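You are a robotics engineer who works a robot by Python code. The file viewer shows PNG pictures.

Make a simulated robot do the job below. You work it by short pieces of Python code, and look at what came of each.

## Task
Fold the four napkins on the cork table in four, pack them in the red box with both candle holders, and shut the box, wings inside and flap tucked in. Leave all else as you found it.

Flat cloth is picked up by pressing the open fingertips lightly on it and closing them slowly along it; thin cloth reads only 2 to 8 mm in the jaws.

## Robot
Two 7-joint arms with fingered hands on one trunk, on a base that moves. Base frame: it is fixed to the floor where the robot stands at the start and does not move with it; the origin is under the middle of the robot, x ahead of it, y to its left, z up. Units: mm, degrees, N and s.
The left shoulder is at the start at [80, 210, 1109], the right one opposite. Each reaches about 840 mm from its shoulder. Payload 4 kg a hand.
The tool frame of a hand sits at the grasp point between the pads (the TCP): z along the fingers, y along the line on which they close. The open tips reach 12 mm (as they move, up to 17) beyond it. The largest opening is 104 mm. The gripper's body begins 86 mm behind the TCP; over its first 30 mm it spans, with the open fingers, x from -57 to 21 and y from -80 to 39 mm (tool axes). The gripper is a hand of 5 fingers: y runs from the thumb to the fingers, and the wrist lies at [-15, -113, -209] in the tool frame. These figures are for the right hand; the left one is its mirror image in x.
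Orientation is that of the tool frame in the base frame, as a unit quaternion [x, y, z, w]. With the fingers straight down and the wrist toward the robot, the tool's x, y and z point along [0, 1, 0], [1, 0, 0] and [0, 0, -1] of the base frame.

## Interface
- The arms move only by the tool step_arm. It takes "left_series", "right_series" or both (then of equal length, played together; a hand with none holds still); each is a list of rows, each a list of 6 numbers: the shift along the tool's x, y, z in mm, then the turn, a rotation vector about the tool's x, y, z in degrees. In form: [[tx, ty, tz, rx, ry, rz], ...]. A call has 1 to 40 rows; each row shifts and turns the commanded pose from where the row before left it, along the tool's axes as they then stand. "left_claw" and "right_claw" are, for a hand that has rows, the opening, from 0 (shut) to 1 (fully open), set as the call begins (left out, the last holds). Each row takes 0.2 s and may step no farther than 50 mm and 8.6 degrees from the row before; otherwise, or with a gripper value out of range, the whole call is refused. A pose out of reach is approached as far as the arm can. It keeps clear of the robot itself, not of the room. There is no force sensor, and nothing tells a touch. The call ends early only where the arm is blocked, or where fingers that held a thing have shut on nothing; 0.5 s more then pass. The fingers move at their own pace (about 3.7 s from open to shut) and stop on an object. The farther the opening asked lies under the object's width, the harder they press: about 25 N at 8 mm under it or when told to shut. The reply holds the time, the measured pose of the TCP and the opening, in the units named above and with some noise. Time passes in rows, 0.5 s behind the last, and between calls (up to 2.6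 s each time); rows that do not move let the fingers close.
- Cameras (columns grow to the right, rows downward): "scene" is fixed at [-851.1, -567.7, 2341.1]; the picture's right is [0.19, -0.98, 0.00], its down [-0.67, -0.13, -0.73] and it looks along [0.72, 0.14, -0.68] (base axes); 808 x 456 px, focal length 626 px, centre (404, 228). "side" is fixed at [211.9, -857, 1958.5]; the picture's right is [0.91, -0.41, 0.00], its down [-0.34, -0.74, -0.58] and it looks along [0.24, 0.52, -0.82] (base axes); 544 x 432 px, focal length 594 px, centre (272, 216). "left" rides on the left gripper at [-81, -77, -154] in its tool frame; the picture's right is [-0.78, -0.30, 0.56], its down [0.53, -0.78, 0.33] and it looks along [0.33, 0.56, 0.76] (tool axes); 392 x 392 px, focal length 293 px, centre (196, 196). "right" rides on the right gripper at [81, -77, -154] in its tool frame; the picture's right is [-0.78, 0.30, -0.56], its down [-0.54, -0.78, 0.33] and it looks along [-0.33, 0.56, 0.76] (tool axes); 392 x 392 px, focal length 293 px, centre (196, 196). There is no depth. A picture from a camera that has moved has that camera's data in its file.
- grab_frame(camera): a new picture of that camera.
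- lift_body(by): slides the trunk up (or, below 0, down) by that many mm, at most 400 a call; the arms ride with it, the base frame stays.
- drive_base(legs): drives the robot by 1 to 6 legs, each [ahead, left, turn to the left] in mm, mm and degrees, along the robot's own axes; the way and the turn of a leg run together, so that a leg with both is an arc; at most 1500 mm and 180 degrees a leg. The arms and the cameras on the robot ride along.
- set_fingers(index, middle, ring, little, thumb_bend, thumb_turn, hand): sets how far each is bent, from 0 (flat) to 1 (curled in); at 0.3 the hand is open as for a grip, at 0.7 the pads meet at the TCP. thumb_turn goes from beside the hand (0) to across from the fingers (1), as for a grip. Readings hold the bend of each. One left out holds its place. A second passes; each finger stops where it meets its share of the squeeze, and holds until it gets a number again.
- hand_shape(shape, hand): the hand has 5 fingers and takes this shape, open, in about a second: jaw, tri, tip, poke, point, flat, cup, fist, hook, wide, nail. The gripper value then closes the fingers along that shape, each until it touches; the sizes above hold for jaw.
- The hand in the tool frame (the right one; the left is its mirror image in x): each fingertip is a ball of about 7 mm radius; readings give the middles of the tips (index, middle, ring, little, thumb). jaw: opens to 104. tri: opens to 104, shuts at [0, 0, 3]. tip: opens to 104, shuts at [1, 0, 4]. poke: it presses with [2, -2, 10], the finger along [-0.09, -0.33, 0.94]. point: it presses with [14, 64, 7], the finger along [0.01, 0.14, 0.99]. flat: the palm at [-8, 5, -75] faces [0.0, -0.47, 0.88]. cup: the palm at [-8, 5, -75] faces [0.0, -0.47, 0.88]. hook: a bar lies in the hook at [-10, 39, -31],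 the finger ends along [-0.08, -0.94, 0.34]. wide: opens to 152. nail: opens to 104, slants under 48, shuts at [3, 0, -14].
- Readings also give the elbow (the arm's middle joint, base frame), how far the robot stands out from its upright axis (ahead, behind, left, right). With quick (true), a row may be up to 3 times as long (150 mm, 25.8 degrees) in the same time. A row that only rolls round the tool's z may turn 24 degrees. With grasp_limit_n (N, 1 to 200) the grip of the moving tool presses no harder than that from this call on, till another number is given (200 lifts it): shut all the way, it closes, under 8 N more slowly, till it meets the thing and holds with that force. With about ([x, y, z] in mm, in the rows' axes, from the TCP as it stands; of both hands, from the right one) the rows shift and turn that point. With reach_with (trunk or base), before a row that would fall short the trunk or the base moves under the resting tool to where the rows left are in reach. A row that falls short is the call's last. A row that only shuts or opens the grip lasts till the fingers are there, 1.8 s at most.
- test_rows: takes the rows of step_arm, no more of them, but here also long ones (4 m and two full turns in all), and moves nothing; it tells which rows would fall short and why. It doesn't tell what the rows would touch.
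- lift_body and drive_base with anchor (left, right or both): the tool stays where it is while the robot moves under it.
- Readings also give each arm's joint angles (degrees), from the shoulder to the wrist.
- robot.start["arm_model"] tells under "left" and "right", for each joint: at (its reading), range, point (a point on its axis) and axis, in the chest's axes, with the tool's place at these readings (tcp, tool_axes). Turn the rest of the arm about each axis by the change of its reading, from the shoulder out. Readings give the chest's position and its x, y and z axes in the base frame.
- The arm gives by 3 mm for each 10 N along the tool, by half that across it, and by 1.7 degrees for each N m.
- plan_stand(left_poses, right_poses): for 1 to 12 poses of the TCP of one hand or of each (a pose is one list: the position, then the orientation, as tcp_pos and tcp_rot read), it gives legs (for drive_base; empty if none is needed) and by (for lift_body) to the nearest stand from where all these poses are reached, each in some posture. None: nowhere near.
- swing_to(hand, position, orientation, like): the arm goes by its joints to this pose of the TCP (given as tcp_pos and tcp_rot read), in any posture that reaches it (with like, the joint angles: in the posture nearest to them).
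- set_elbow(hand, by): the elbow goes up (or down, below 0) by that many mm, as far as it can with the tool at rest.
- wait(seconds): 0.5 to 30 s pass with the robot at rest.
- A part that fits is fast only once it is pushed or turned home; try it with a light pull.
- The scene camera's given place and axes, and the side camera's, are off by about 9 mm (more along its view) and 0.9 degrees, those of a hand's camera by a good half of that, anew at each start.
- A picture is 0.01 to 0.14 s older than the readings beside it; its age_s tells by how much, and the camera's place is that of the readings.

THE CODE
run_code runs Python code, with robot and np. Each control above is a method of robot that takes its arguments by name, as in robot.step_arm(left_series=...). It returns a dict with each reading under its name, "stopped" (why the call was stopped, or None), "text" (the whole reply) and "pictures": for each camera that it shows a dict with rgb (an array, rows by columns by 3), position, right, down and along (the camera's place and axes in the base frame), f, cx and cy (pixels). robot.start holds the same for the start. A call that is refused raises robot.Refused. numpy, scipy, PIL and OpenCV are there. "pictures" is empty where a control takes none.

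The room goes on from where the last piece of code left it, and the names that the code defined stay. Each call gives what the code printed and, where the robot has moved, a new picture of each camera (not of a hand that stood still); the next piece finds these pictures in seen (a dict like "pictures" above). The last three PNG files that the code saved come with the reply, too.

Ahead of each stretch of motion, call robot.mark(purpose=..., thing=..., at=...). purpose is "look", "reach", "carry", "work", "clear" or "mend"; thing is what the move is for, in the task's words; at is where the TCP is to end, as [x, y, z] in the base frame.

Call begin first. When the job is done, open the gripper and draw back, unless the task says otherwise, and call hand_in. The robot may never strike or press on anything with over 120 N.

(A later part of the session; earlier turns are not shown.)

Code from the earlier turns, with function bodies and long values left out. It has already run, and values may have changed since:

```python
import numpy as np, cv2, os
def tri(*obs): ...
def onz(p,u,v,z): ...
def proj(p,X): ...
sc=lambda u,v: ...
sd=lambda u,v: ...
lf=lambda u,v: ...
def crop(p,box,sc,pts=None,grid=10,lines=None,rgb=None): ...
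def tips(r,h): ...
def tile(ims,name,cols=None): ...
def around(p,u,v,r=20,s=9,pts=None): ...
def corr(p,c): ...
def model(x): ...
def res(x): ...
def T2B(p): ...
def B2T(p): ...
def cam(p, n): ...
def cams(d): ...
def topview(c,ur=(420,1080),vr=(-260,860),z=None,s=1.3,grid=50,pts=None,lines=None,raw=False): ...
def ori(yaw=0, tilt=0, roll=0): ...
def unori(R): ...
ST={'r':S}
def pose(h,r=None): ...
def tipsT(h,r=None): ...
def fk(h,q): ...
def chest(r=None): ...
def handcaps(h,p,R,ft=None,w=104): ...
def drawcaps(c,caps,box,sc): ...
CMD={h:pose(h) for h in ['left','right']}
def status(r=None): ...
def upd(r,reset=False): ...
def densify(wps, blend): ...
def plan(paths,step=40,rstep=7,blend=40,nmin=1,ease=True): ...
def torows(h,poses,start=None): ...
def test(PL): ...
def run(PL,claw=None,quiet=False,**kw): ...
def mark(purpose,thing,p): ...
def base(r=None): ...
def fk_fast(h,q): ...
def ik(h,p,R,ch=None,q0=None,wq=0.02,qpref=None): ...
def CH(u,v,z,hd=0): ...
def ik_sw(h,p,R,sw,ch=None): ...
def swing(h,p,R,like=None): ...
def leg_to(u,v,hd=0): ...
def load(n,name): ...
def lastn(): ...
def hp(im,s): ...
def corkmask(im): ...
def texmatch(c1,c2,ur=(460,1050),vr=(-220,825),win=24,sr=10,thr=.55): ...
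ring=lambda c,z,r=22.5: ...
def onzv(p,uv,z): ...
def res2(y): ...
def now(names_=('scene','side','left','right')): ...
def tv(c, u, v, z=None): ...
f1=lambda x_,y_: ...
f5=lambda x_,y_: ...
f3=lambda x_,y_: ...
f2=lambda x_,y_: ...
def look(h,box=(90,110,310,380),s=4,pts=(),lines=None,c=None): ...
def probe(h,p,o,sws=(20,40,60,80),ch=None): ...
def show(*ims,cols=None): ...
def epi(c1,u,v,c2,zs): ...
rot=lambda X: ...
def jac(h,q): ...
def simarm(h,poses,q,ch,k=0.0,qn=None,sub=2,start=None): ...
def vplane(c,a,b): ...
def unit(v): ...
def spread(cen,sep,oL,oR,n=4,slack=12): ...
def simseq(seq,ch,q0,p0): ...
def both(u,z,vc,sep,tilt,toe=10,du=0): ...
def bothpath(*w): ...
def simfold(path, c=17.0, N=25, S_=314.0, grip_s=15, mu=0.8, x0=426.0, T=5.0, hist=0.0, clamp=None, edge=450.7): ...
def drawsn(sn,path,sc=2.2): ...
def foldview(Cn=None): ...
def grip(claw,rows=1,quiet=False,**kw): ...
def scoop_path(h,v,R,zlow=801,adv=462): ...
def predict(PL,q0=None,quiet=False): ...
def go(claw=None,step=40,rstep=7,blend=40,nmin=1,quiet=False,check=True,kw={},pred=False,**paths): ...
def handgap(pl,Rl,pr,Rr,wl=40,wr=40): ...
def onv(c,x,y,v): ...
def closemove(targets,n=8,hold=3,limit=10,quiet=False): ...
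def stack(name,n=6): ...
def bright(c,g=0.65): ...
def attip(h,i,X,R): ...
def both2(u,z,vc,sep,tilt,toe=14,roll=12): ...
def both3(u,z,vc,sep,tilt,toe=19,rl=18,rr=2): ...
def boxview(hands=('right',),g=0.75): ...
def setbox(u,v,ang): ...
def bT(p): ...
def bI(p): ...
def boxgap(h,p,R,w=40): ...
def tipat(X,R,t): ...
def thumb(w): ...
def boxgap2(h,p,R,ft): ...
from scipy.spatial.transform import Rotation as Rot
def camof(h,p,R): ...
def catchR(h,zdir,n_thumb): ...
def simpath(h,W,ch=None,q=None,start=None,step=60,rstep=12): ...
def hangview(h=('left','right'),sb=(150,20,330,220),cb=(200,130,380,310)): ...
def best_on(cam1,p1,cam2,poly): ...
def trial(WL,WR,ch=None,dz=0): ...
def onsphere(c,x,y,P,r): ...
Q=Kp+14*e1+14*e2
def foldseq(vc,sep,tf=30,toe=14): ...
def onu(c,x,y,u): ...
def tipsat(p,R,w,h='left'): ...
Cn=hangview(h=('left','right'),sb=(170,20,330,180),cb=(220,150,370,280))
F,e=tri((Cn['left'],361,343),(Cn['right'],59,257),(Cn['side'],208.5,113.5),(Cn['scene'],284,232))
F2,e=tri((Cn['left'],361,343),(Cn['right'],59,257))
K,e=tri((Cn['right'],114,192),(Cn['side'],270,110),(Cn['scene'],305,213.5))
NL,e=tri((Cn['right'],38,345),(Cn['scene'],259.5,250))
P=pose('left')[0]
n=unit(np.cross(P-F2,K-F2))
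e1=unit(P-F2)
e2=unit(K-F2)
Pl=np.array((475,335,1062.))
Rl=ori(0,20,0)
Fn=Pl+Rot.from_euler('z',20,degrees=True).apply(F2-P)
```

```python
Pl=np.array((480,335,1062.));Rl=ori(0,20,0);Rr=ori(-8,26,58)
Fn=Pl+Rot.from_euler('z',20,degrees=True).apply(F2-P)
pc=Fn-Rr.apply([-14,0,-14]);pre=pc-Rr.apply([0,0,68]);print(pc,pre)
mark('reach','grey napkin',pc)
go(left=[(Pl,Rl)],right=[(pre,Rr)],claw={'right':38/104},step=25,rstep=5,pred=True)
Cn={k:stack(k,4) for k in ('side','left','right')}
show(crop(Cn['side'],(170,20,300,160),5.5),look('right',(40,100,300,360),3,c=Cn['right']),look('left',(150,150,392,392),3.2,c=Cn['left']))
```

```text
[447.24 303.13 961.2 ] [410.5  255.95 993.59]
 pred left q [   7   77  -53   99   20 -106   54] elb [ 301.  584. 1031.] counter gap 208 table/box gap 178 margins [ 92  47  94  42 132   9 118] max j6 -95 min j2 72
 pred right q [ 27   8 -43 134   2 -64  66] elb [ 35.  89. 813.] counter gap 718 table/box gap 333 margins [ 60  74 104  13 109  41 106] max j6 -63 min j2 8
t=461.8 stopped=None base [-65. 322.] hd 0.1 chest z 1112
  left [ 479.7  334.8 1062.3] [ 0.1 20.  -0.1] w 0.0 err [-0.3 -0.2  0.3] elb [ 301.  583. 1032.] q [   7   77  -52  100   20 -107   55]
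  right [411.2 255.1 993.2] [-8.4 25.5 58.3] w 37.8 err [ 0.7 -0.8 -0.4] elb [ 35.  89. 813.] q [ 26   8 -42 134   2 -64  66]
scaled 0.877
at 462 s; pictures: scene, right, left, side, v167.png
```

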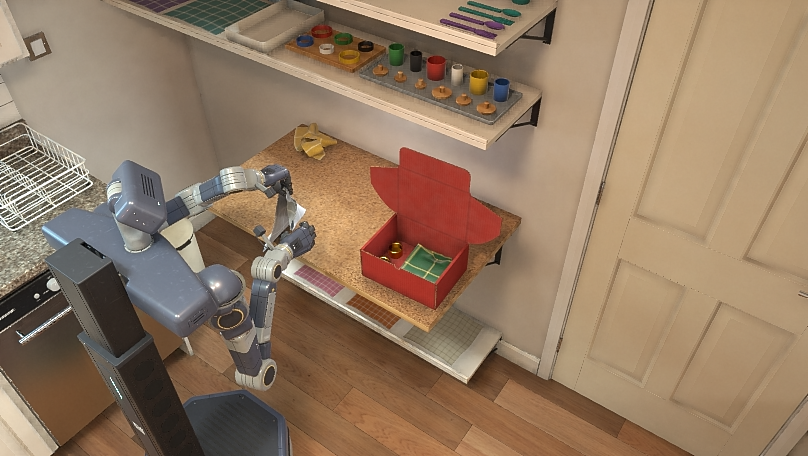

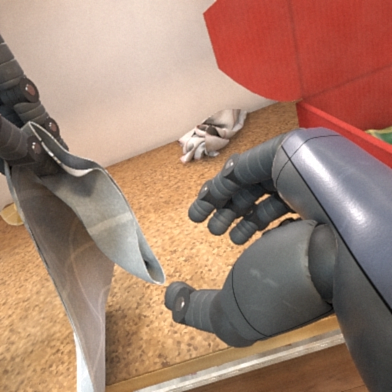

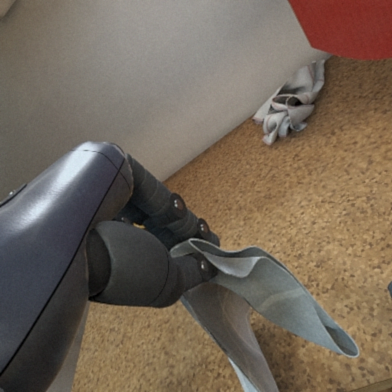

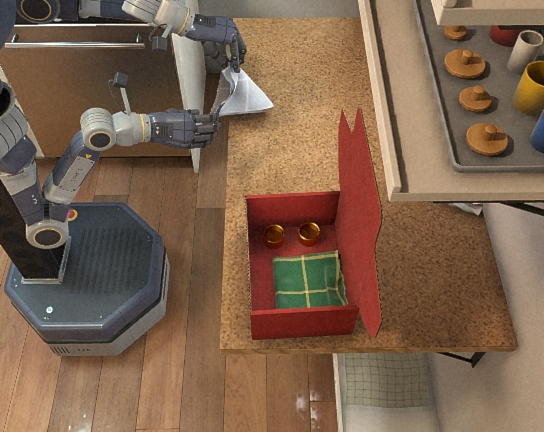

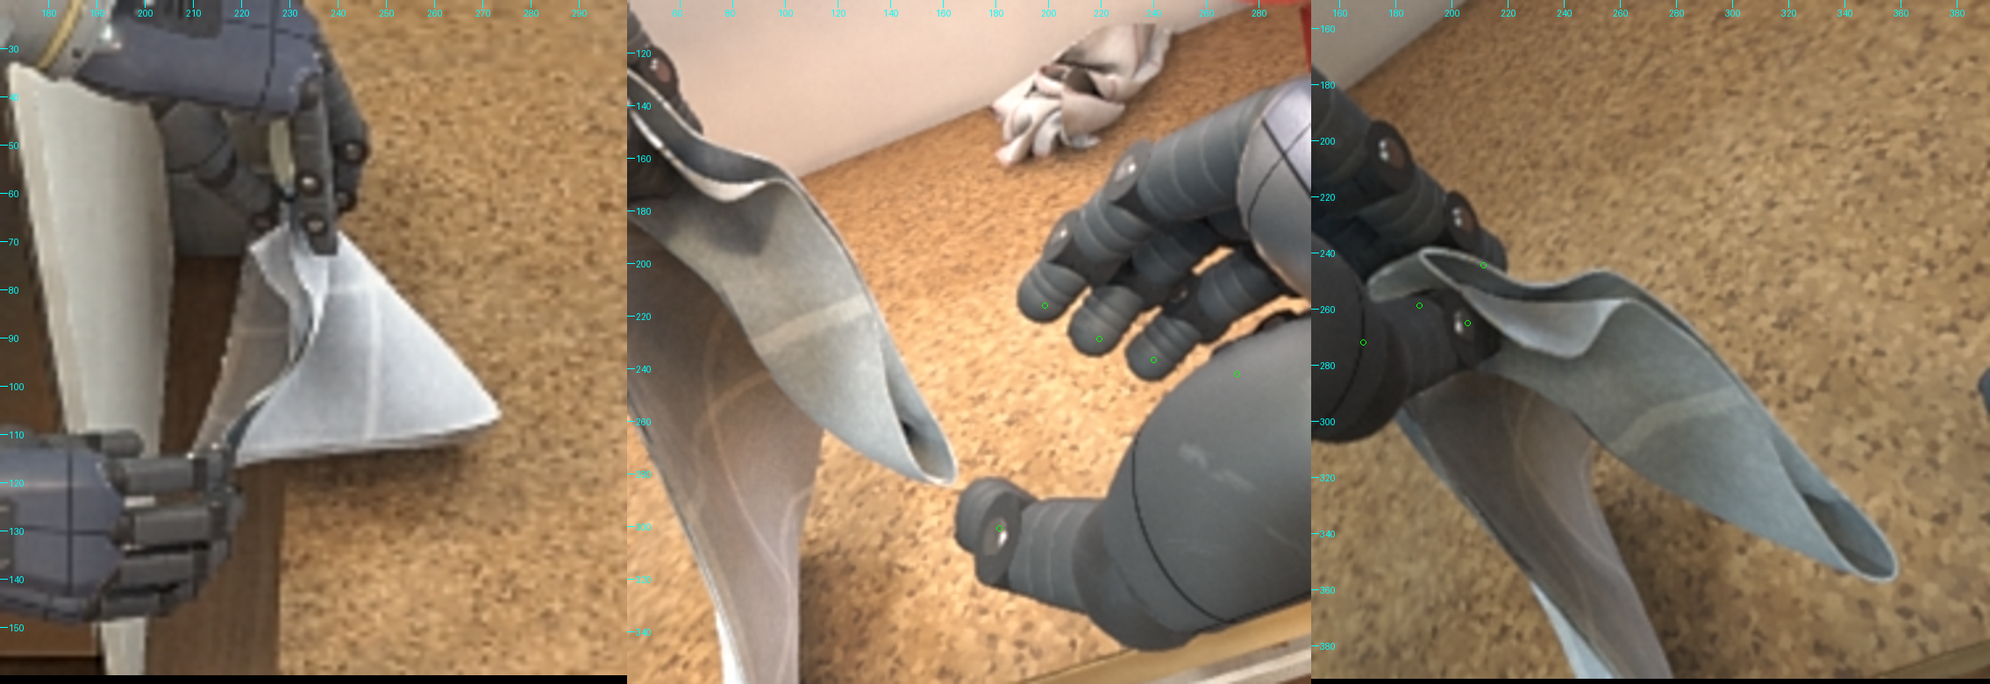

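```python
F3,e=tri((Cn['left'],355,356),(Cn['right'],162,284));print(F3,e)
K3,e=tri((Cn['side'],273,106),(Cn['right'],113,263));print(K3,e)
M3,e=tri((Cn['left'],301,290),(Cn['right'],131,214));print('stripe at edge',M3,e)
S3,e=tri((Cn['left'],255,311),(Cn['right'],93,237));print('stripe inner',S3,e)
pr,Rr_=pose('right')
for X in (F3,K3,M3,S3,pose('left')[0]): print(Rr_.inv().apply(X-pr).round(0))
n=unit(np.cross(M3-F3,S3-F3));print(n,Rr_.inv().apply(n))
```

```text
[430.4 292.2 960.2] [0.3, 0.3]
[566.1 390.3 883.6] [0.7, 0.7]
stripe at edge [ 459.7  296.4 1006.6] [0.4, 0.4]
stripe inner [468.3 336.6 993.5] [1.1, 1.1]
[ -7. -10.  52.]
[-11.  38. 230.]
[37. 23. 48.]
[47.  8. 87.]
[106.  34.  60.]
[-0.81  0.33  0.48] [ 0.52 -0.74 -0.44]
at 462 s; pictures: none, as the robot has not moved
```

```python
ed=unit(M3-F3);fd=unit(K3-F3)
Qp=F3+14*ed+20*fd
Rr=Rr_*Rot.from_euler('z',10,degrees=True)
pc=Qp-Rr.apply([2,3,3.5]);print(pc,unori(Rr),Rr.inv().apply(F3-pc).round(0),Rr.inv().apply(M3-pc).round(0),handgap(*CMD['left'],pc,Rr,0,38))
mark('reach','grey napkin',pc)
go(right=[(pc-Rr.apply([0,3,35]),Rr),(pc,Rr)],step=[20,16],pred=True)
Cn={k:stack(k,4) for k in ('side','left','right')}
show(crop(Cn['side'],(190,50,290,160),6.5),look('right',(110,160,290,340),4,c=Cn['right']),look('left',(220,220,392,392),3.6,c=Cn['left'],pts=list(tipsT('right'))))
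```

```text
[447.83 302.37 963.37] [-27.48   8.99  61.27] [-11.  -9. -15.] [ 38.  16. -18.] (51, 17, 17)
 pred right q [ 15  17 -44 122 -11 -67  89] elb [ 84.  81. 822.] counter gap 721 table/box gap 294 margins [ 82  76 103  14 153  45  83] max j6 -65 min j2 10
t=463.4 stopped=None base [-65. 322.] hd 0.1 chest z 1112
  left [ 479.7  335.1 1062.3] [-0.1 20.  -0.1] w 0.0 err [-0.3  0.1  0.3] elb [ 300.  584. 1032.] q [   7   77  -52  100   20 -107   55]
  right [448.8 301.6 961.9] [-27.4   9.   61.3] w 37.8 err [ 0.9 -0.8 -1.5] elb [ 84.  78. 822.] q [ 16  17 -46 122 -11 -67  90]
at 463 s; pictures: scene, right, side, v168.png
```

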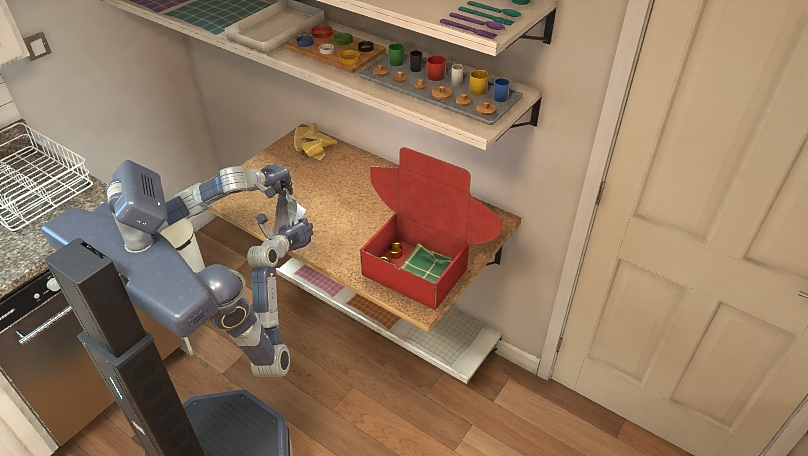

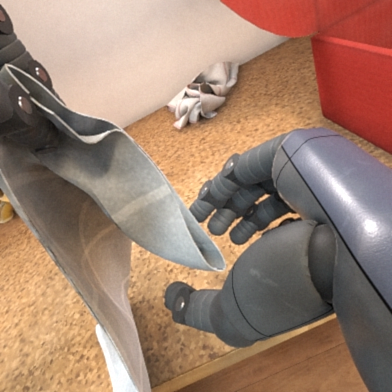

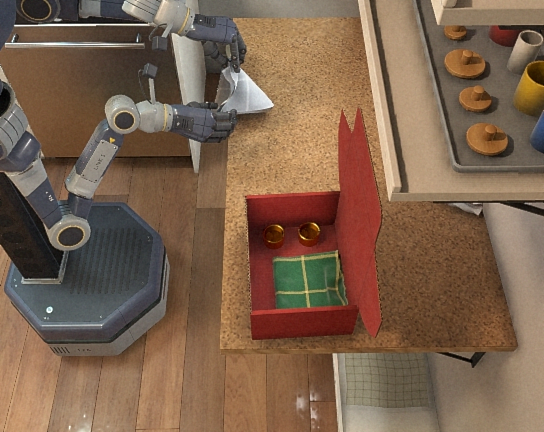

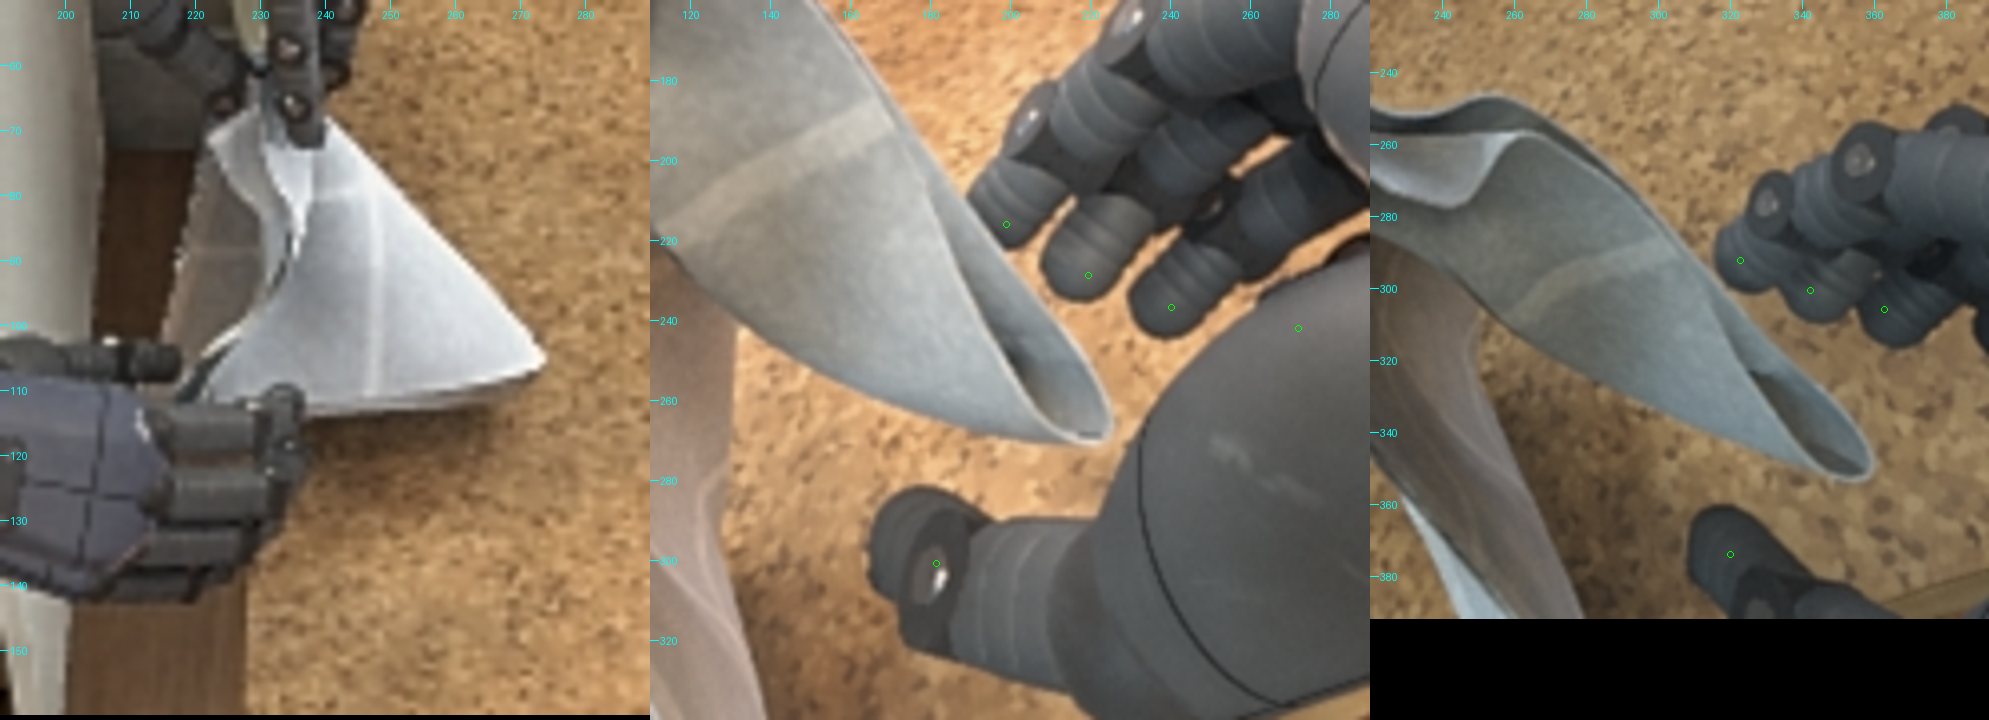

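```python
F4,e=tri((Cn['left'],356,352.5),(Cn['right'],222,270));pr,Rr_=pose('right');print(F4,e,Rr_.inv().apply(F4-pr).round(1))
f=Rr_.inv().apply(F4-pr)
sh=np.array([np.clip(f[0]+12,-4,4),-2,np.clip(f[2]+15,-4,4)]);print(sh)
p,R=CMD['right']
closemove({'right':(p+R.apply(sh),R)},n=3,hold=5)
Cn={k:stack(k,3) for k in ('left','right')}
show(look('right',(110,160,290,340),4,c=Cn['right']),look('left',(200,200,392,392),3.6,c=Cn['left'],pts=list(tipsT('right'))))
print(np.linalg.norm(pose('left')[0]-pose('right')[0]))
```

```text
[430.8 290.9 963.5] [0.4, 0.4] [ -7.1  -8.4 -17.9]
[ 4.   -2.   -2.86]
t=465.5 stopped=None base [-65. 322.] hd 0.1 chest z 1112
  left [ 479.6  335.  1062.2] [-0.1 20.  -0.1] w 0.0 err [-0.4  0.   0.2] elb [ 300.  584. 1032.] q [   7   77  -52  100   20 -107   55]
  right [446.3 302.2 967.3] [-27.4   9.   61.3] w 0.0 err [ 0.8 -1.1 -0.8] elb [ 88.  77. 823.] q [ 16  18 -46 123 -11 -69  90]
105.80448950777095
at 466 s; pictures: scene, right, side, v169.png
```

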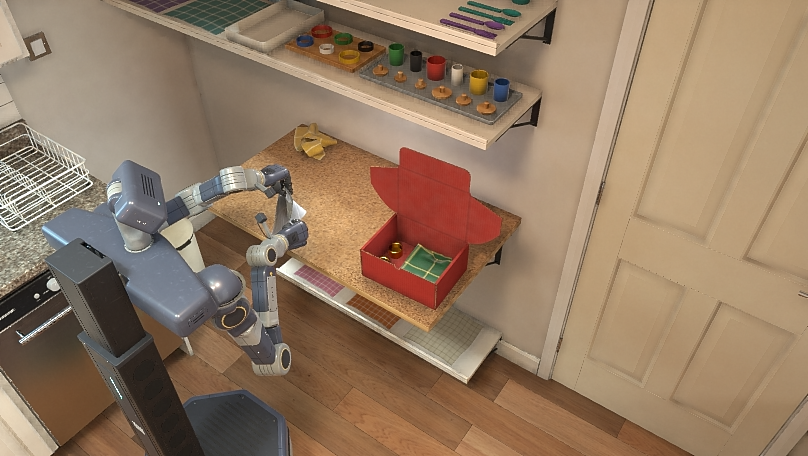

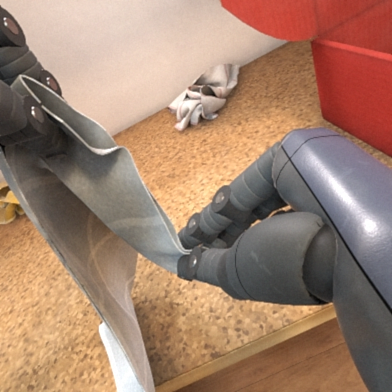

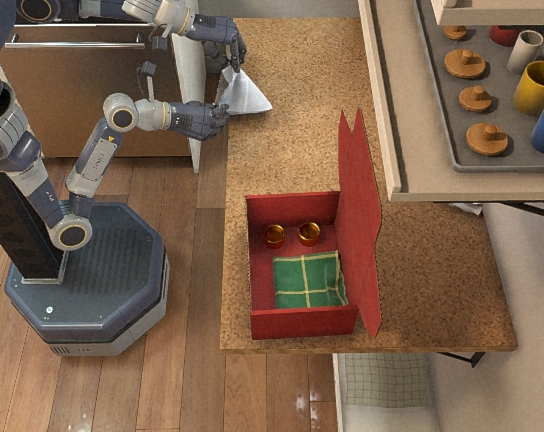

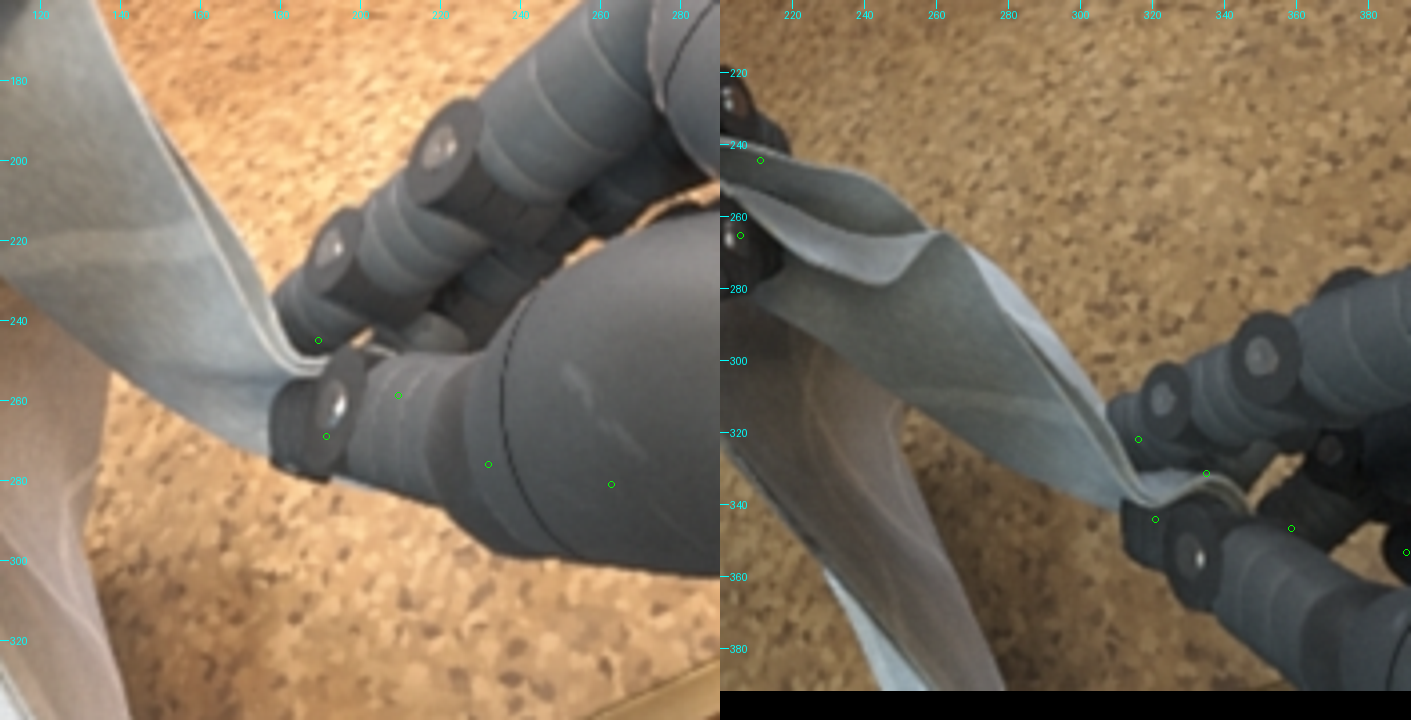

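```python
vc=335
(pl_,oL),(pr_,oR)=both3(378,1088,vc,110,30)
W=spread((378,vc,1088),110,oL,oR,n=4,slack=4)
for a,b in zip(W['left'],W['right']): print(a[0].round(0),b[0].round(0),np.round(np.linalg.norm(a[0]-b[0])),handgap(a[0],a[1],b[0],b[1],0,0))
q0={h:np.array(ST['r'][h+'_joint angles'],float) for h in ('left','right')}
seq=[('hang',W),('drag',bothpath(both3(415,1005,vc,110,30),both3(540,915,vc,110,28),both3(700,868,vc,110,28))),('fold',bothpath(both3(650,903,vc,110,30),both3(575,900,vc,110,34),both3(505,872,vc,110,38),both3(452,844,vc,110,40)))]
simseq(seq,chest(),q0,dict(CMD));
```

```text
[ 456.  353. 1072.] [427. 293. 994.] 103.0 (32, 17, 17)
[ 431.  369. 1080.] [ 410.  285. 1023.] 103.0 (28, 17, 17)
[ 405.  381. 1085.] [ 394.  281. 1054.] 105.0 (35, 17, 17)
[ 378.  390. 1088.] [ 378.  280. 1088.] 110.0 (51, 17, 17)
hang     left  q [ 27  59 -35 132  39 -98  47] elb [233 657 944] minz 944 maxv 657 marg [ 80  48  95  15 125   9 118] j6max -98 j2min 59
hang     right q [  17   66  -41  130   28 -107   42] elb [268  24 977] minz 825 maxv 77 marg [ 87  58 100  15 136   8  85] j6max -70 j2min 19
drag     left  q [ 15  58 -46  49  54 -31   2] elb [253 612 943] minz 861 maxv 657 marg [ 73  66  98  15 110  20 127] j6max -31 j2min 36
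drag     right q [ 12  61 -54  52  31 -32  17] elb [263  46 955] minz 885 maxv 46 marg [ 78  62  90  17 133  12 131] j6max -32 j2min 43
fold     left  q [ 54  -7 -57 111  31 -36 -18] elb [-25 508 815] minz 812 maxv 636 marg [ 53  59  88  36 114  74 151] j6max -33 j2min -7
fold     right q [ 58  -8 -71 111  10 -33 -15] elb [-26 147 817] minz 813 maxv 147 marg [ 49  58  73  36 135  70 145] j6max -33 j2min -8
at 466 s; pictures: none, as the robot has not moved
```

```python
mark('work','grey napkin',(378,vc,1088))
go(**W,step=26,rstep=6.5,pred=True)
Cn=hangview(h=('left','right'),sb=(130,10,300,170),cb=(200,150,350,290))
```

```text
pred left q [ 27  59 -35 132  39 -98  47] elb [233. 657. 944.] counter gap 155 table/box gap 173 margins [ 80  48  95  15 125   9 118] max j6 -98 min j2 59
 pred right q [  17   66  -41  130   28 -107   42] elb [268.  24. 977.] counter gap 731 table/box gap 113 margins [ 87  58 100  15 136   8  85] max j6 -70 min j2 19
t=468.8 stopped=None base [-65. 322.] hd 0.1 chest z 1112
  left [ 377.6  388.3 1088.2] [-19.2  29.9 -18.3] w 0.0 err [-0.4 -1.7  0.2] elb [233. 655. 944.] q [ 27  59 -35 132  40 -99  47]
  right [ 378.5  280.4 1087.1] [19.1 30.1  1.9] w 0.0 err [ 0.5  0.4 -0.9] elb [269.  23. 978.] q [  17   66  -41  130   28 -107   42]
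at 469 s; pictures: scene, right, left, side, v170.png
```

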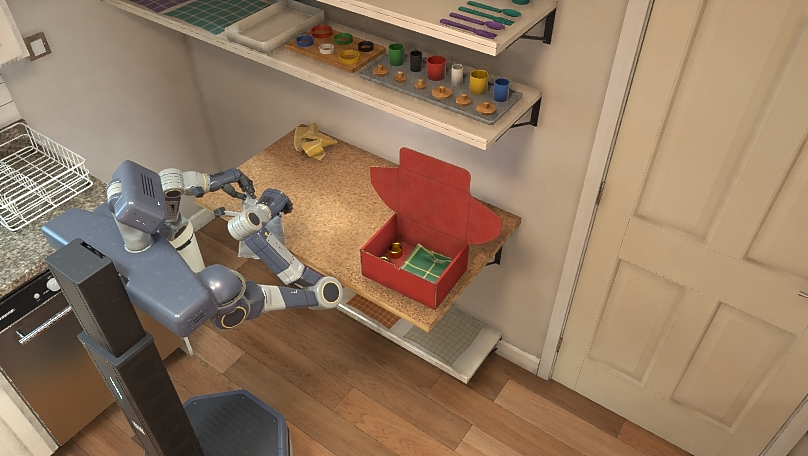

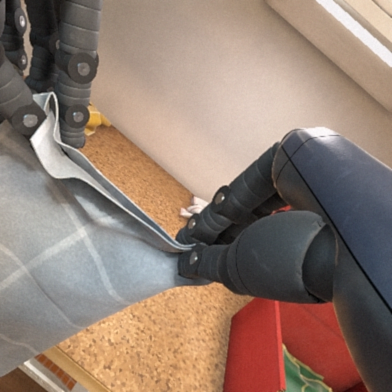

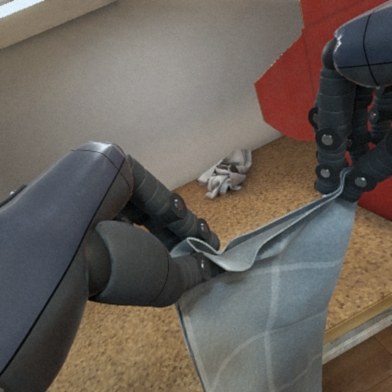

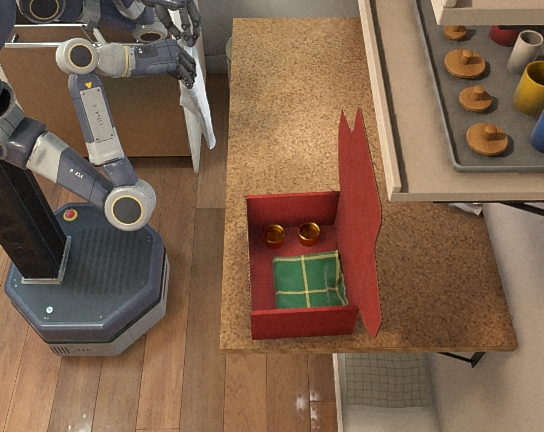

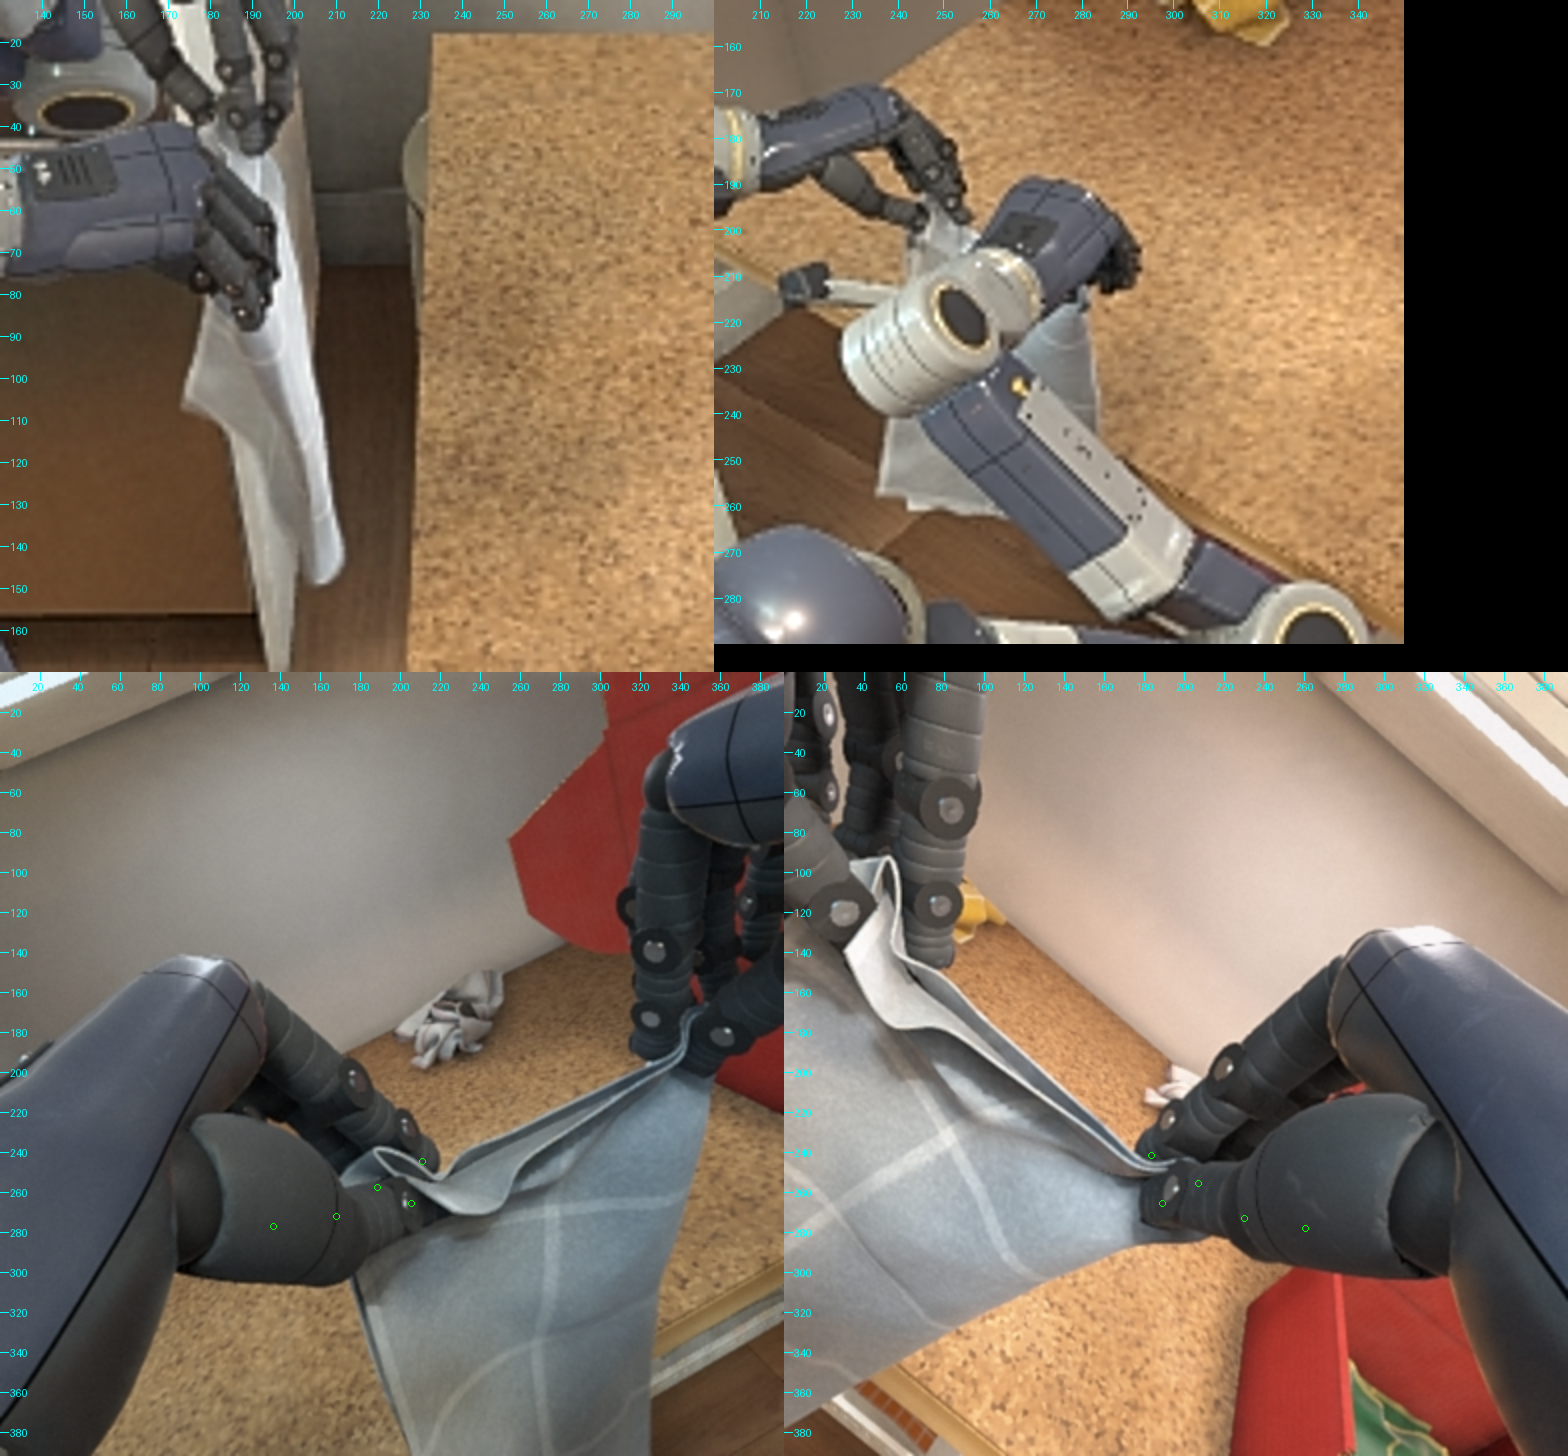

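```python
print(tri((Cn['side'],174,107),(Cn['scene'],235.5,258)))
for z in (780,800,820): print(z,onz(Cn['side'],207,149,z).round(0))
show(crop(Cn['side'],(160,30,230,170),7),crop(Cn['scene'],(220,190,300,280),10),look('left',(150,150,392,392),3,c=Cn['left']))
```

```text
(array([306.4, 445. , 837. ]), [5.1, 5.1])
780 [393. 341. 780.]
800 [396. 323. 800.]
820 [398. 306. 820.]
scaled 0.987
at 469 s; pictures: v171.png
```

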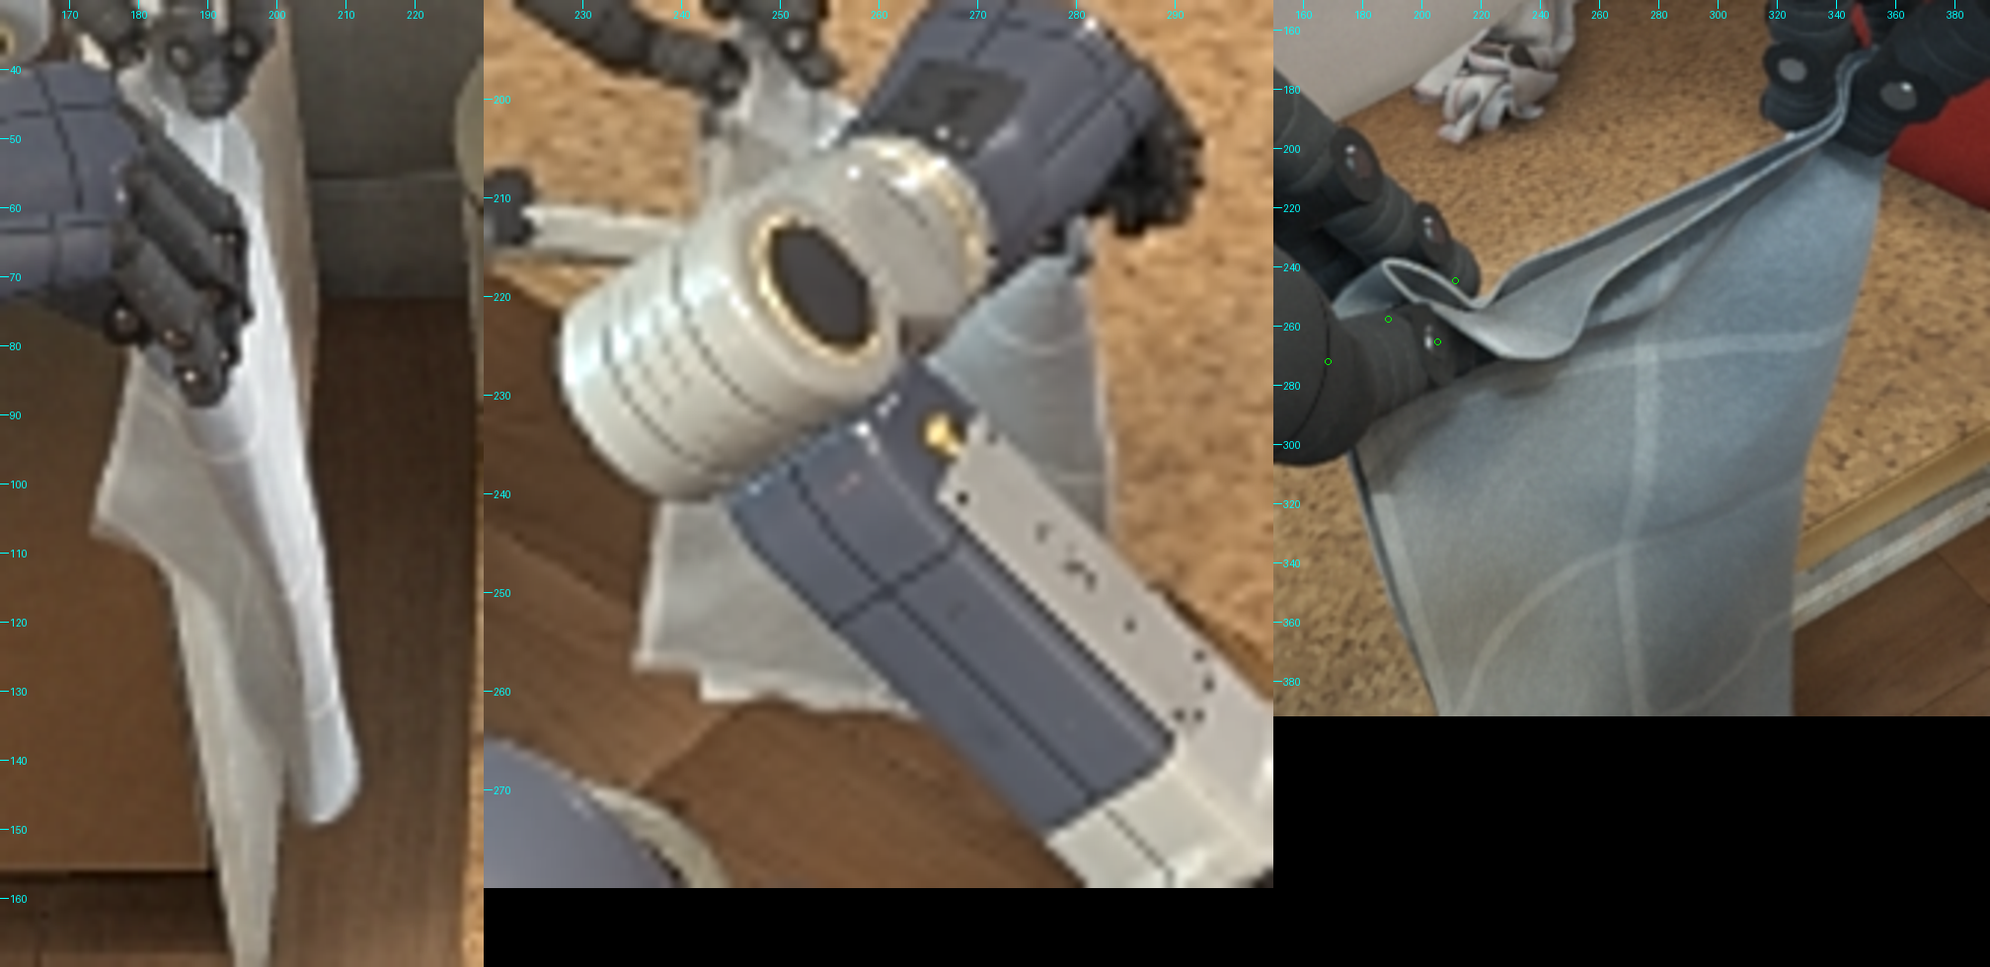

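```python
A1,e=tri((Cn['left'],276,267),(Cn['right'],86,228));print(A1,e)
A2,e=tri((Cn['left'],335,265),(Cn['right'],112,298));print(A2,e)
A3,e=tri((Cn['left'],270,334),(Cn['right'],8,258));print(A3,e)
cl_=pose('left')[0]+pose('left')[1].apply([-2,0,3.5]);cr_=pose('right')[0]+pose('right')[1].apply([2,0,3.5]);print(cl_,cr_)
print('along',unit(A3-A1),np.linalg.norm(A3-A1),'across',unit(A1-A2),np.linalg.norm(A1-A2))
show(crop(Cn['right'],(0,80,230,392),3.2,grid=20),crop(Cn['left'],(150,150,392,392),4.1,grid=20))
```

```text
[ 377.6  342.4 1046.6] [1.7, 1.7]
[ 371.6  300.1 1023.1] [0.2, 0.2]
[ 361.6  367.8 1003.7] [0.3, 0.3]
[ 378.35  385.02 1085.95] [ 379.51  282.98 1084.14]
along [-0.31  0.49 -0.82] 52.36000381970947 across [0.12 0.87 0.48] 48.760024610330035
at 469 s; pictures: v172.png
```

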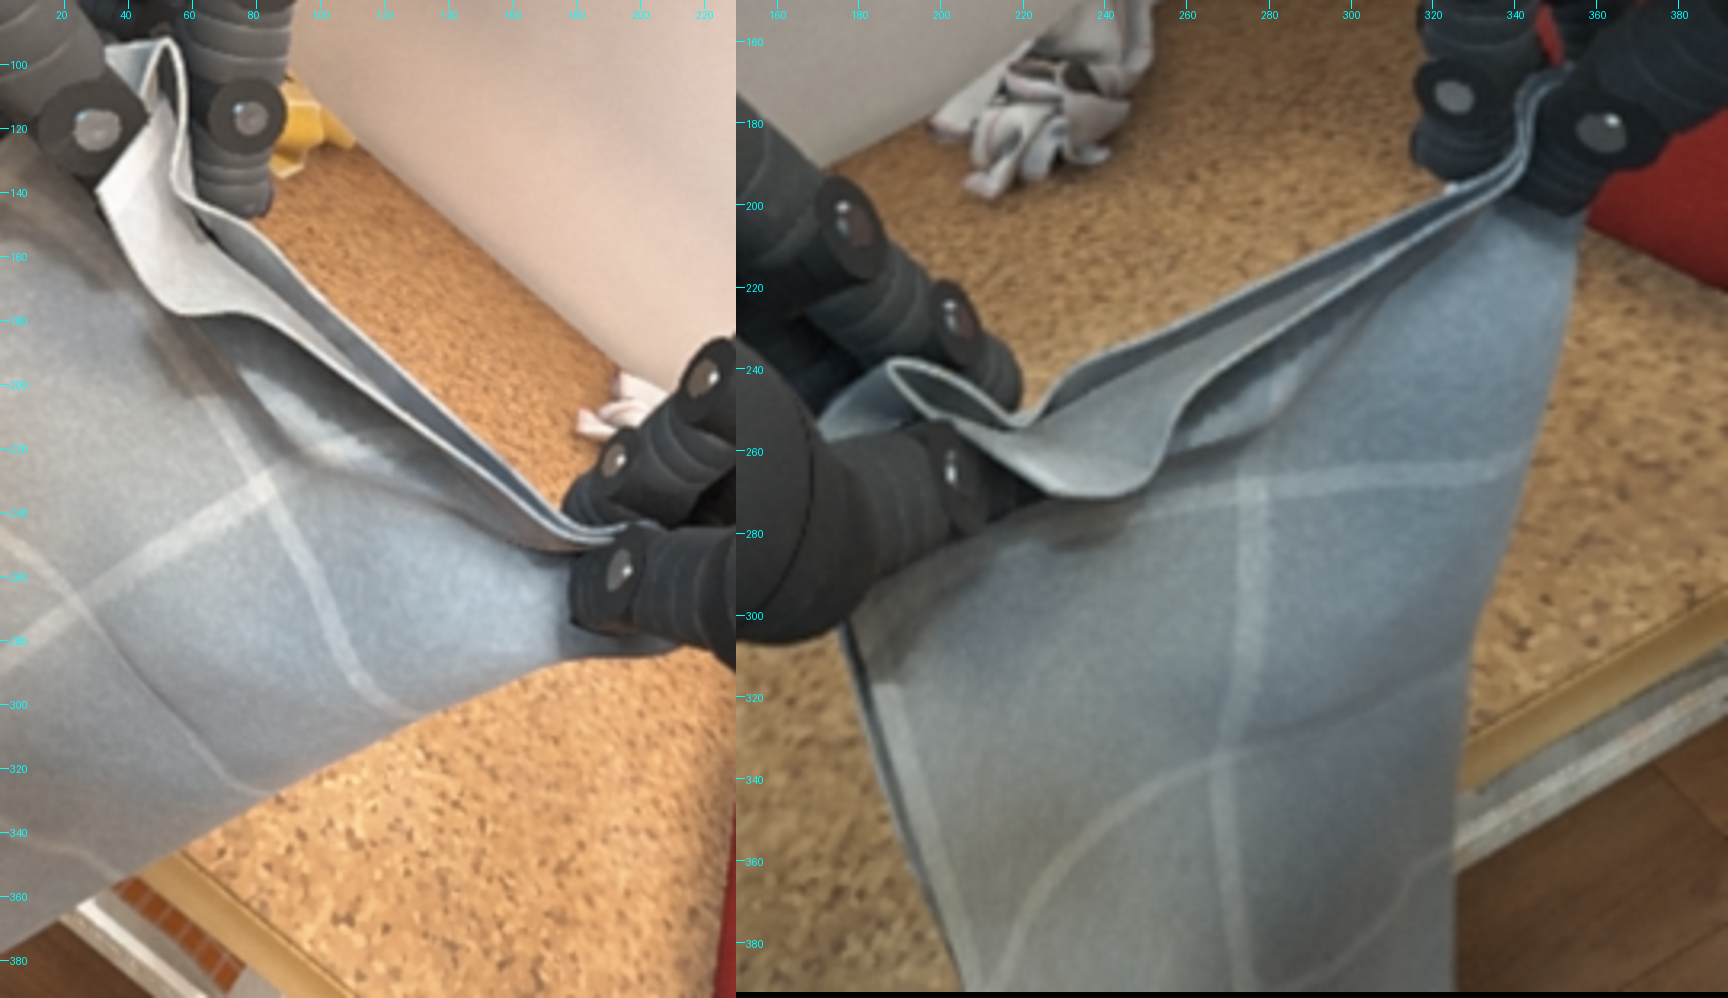

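```python
pts={}
for k,(a,b) in dict(A1=((276,267),(81,230)),A2=((341,263),(131,303)),A3=((270,334),(24,268)),A4=((328,312),(82,327))).items():
    X,e=tri((Cn['left'],*a),(Cn['right'],*b));pts[k]=X;print(k,X.round(1),e)
print('along',unit(pts['A3']-pts['A1']),np.linalg.norm(pts['A3']-pts['A1']),unit(pts['A4']-pts['A2']),np.linalg.norm(pts['A4']-pts['A2']))
print('across',unit(pts['A1']-pts['A2']),np.linalg.norm(pts['A1']-pts['A2']),unit(pts['A3']-pts['A4']),np.linalg.norm(pts['A3']-pts['A4']))
for nm,cc in (('L',cl_),('R',cr_)): print(nm,[round(np.linalg.norm(cc-X),1) for X in pts.values()])
```

```text
A1 [ 375.5  343.1 1046.6] [0.2, 0.2]
A2 [ 382.7  288.2 1013.4] [4.0, 4.0]
A3 [382.2 364.2 975.8] [1.5, 1.5]
A4 [394.9 302.4 945.6] [3.3, 3.3]
along [ 0.09  0.28 -0.95] 74.18045564702331 [ 0.17  0.2  -0.96] 70.33718788805814
across [-0.11  0.85  0.51] 64.56074658800036 [-0.18  0.88  0.43] 69.94690843775726
L [np.float64(57.6), np.float64(121.1), np.float64(112.2), np.float64(163.7)]
R [np.float64(71.0), np.float64(71.0), np.float64(135.4), np.float64(140.7)]
at 469 s; pictures: none, as the robot has not moved
```

```python
def both4(u,z,vc,sep,tilt,ang,D,toe=19,rl=18,rr=2):
    # ang: direction in which the cloth leaves the hands, 0 = straight down, <0 toward the robot
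    d=np.array([np.sin(np.radians(ang)),0,-np.cos(np.radians(ang))])*D/2
    (a,Ra),(b,Rb)=both3(u,z,vc,sep,tilt,toe,rl,rr)
    return (np.array(a)+d,Ra),(np.array(b)-d,Rb)
D=20;sep=110;vc=335
W=bothpath(both4(385,1062,vc,sep,30,0,D),both4(415,998,vc,sep,30,0,D),both4(535,912,vc,sep,28,-50,D),both4(688,868,vc,sep,28,-65,D))
for a,b in zip(W['left'],W['right']): print(a[0].round(0),b[0].round(0),handgap(a[0],a[1],b[0],b[1],0,0),boxgap('right',b[0],b[1],0))
mark('work','grey napkin',(688,vc,868))
go(**W,step=[16,26,28,26],pred=True)
Cn=foldview()
```

```text
[ 385.  390. 1052.] [ 385.  280. 1072.] (49, 17, 17) {'front': 241, 'left': 241, 'right': 469, 'back': 368, 'lid': 296, 'floor': 322}
[415. 390. 988.] [ 415.  280. 1008.] (49, 17, 17) {'front': 196, 'left': 196, 'right': 445, 'back': 322, 'lid': 267, 'floor': 266}
[527. 390. 906.] [543. 280. 918.] (48, 17, 17) {'front': 147, 'left': 147, 'right': 382, 'back': 206, 'lid': 143, 'floor': 194}
[679. 390. 864.] [697. 280. 872.] (49, 17, 17) {'front': 89, 'left': 87, 'right': 344, 'back': 132, 'lid': 36, 'floor': 166}
 pred left q [ 18  55 -48  56  49 -32   7] elb [237. 621. 927.] counter gap 153 table/box gap 166 margins [ 71  67  97  15 115  18 126] max j6 -32 min j2 32
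 pred right q [ 12  60 -54  53  31 -33  18] elb [262.  44. 954.] counter gap 766 table/box gap 115 margins [ 78  59  90  17 133   9 130] max j6 -33 min j2 44
t=473.7 stopped=None base [-65. 322.] hd 0.1 chest z 1112
  left [678.5 388.1 865.1] [-19.2  28.2 -18.5] w 0.0 err [-0.5 -1.9  1.3] elb [233. 619. 924.] q [ 18  54 -46  58  49 -33   7]
  right [697.4 282.7 872.3] [19.4 27.9  2.3] w 0.0 err [0.3 2.7 0.1] elb [260.  44. 952.] q [ 12  60 -53  54  30 -33  17]
at 474 s; pictures: scene, right, left, side, v173.png
```

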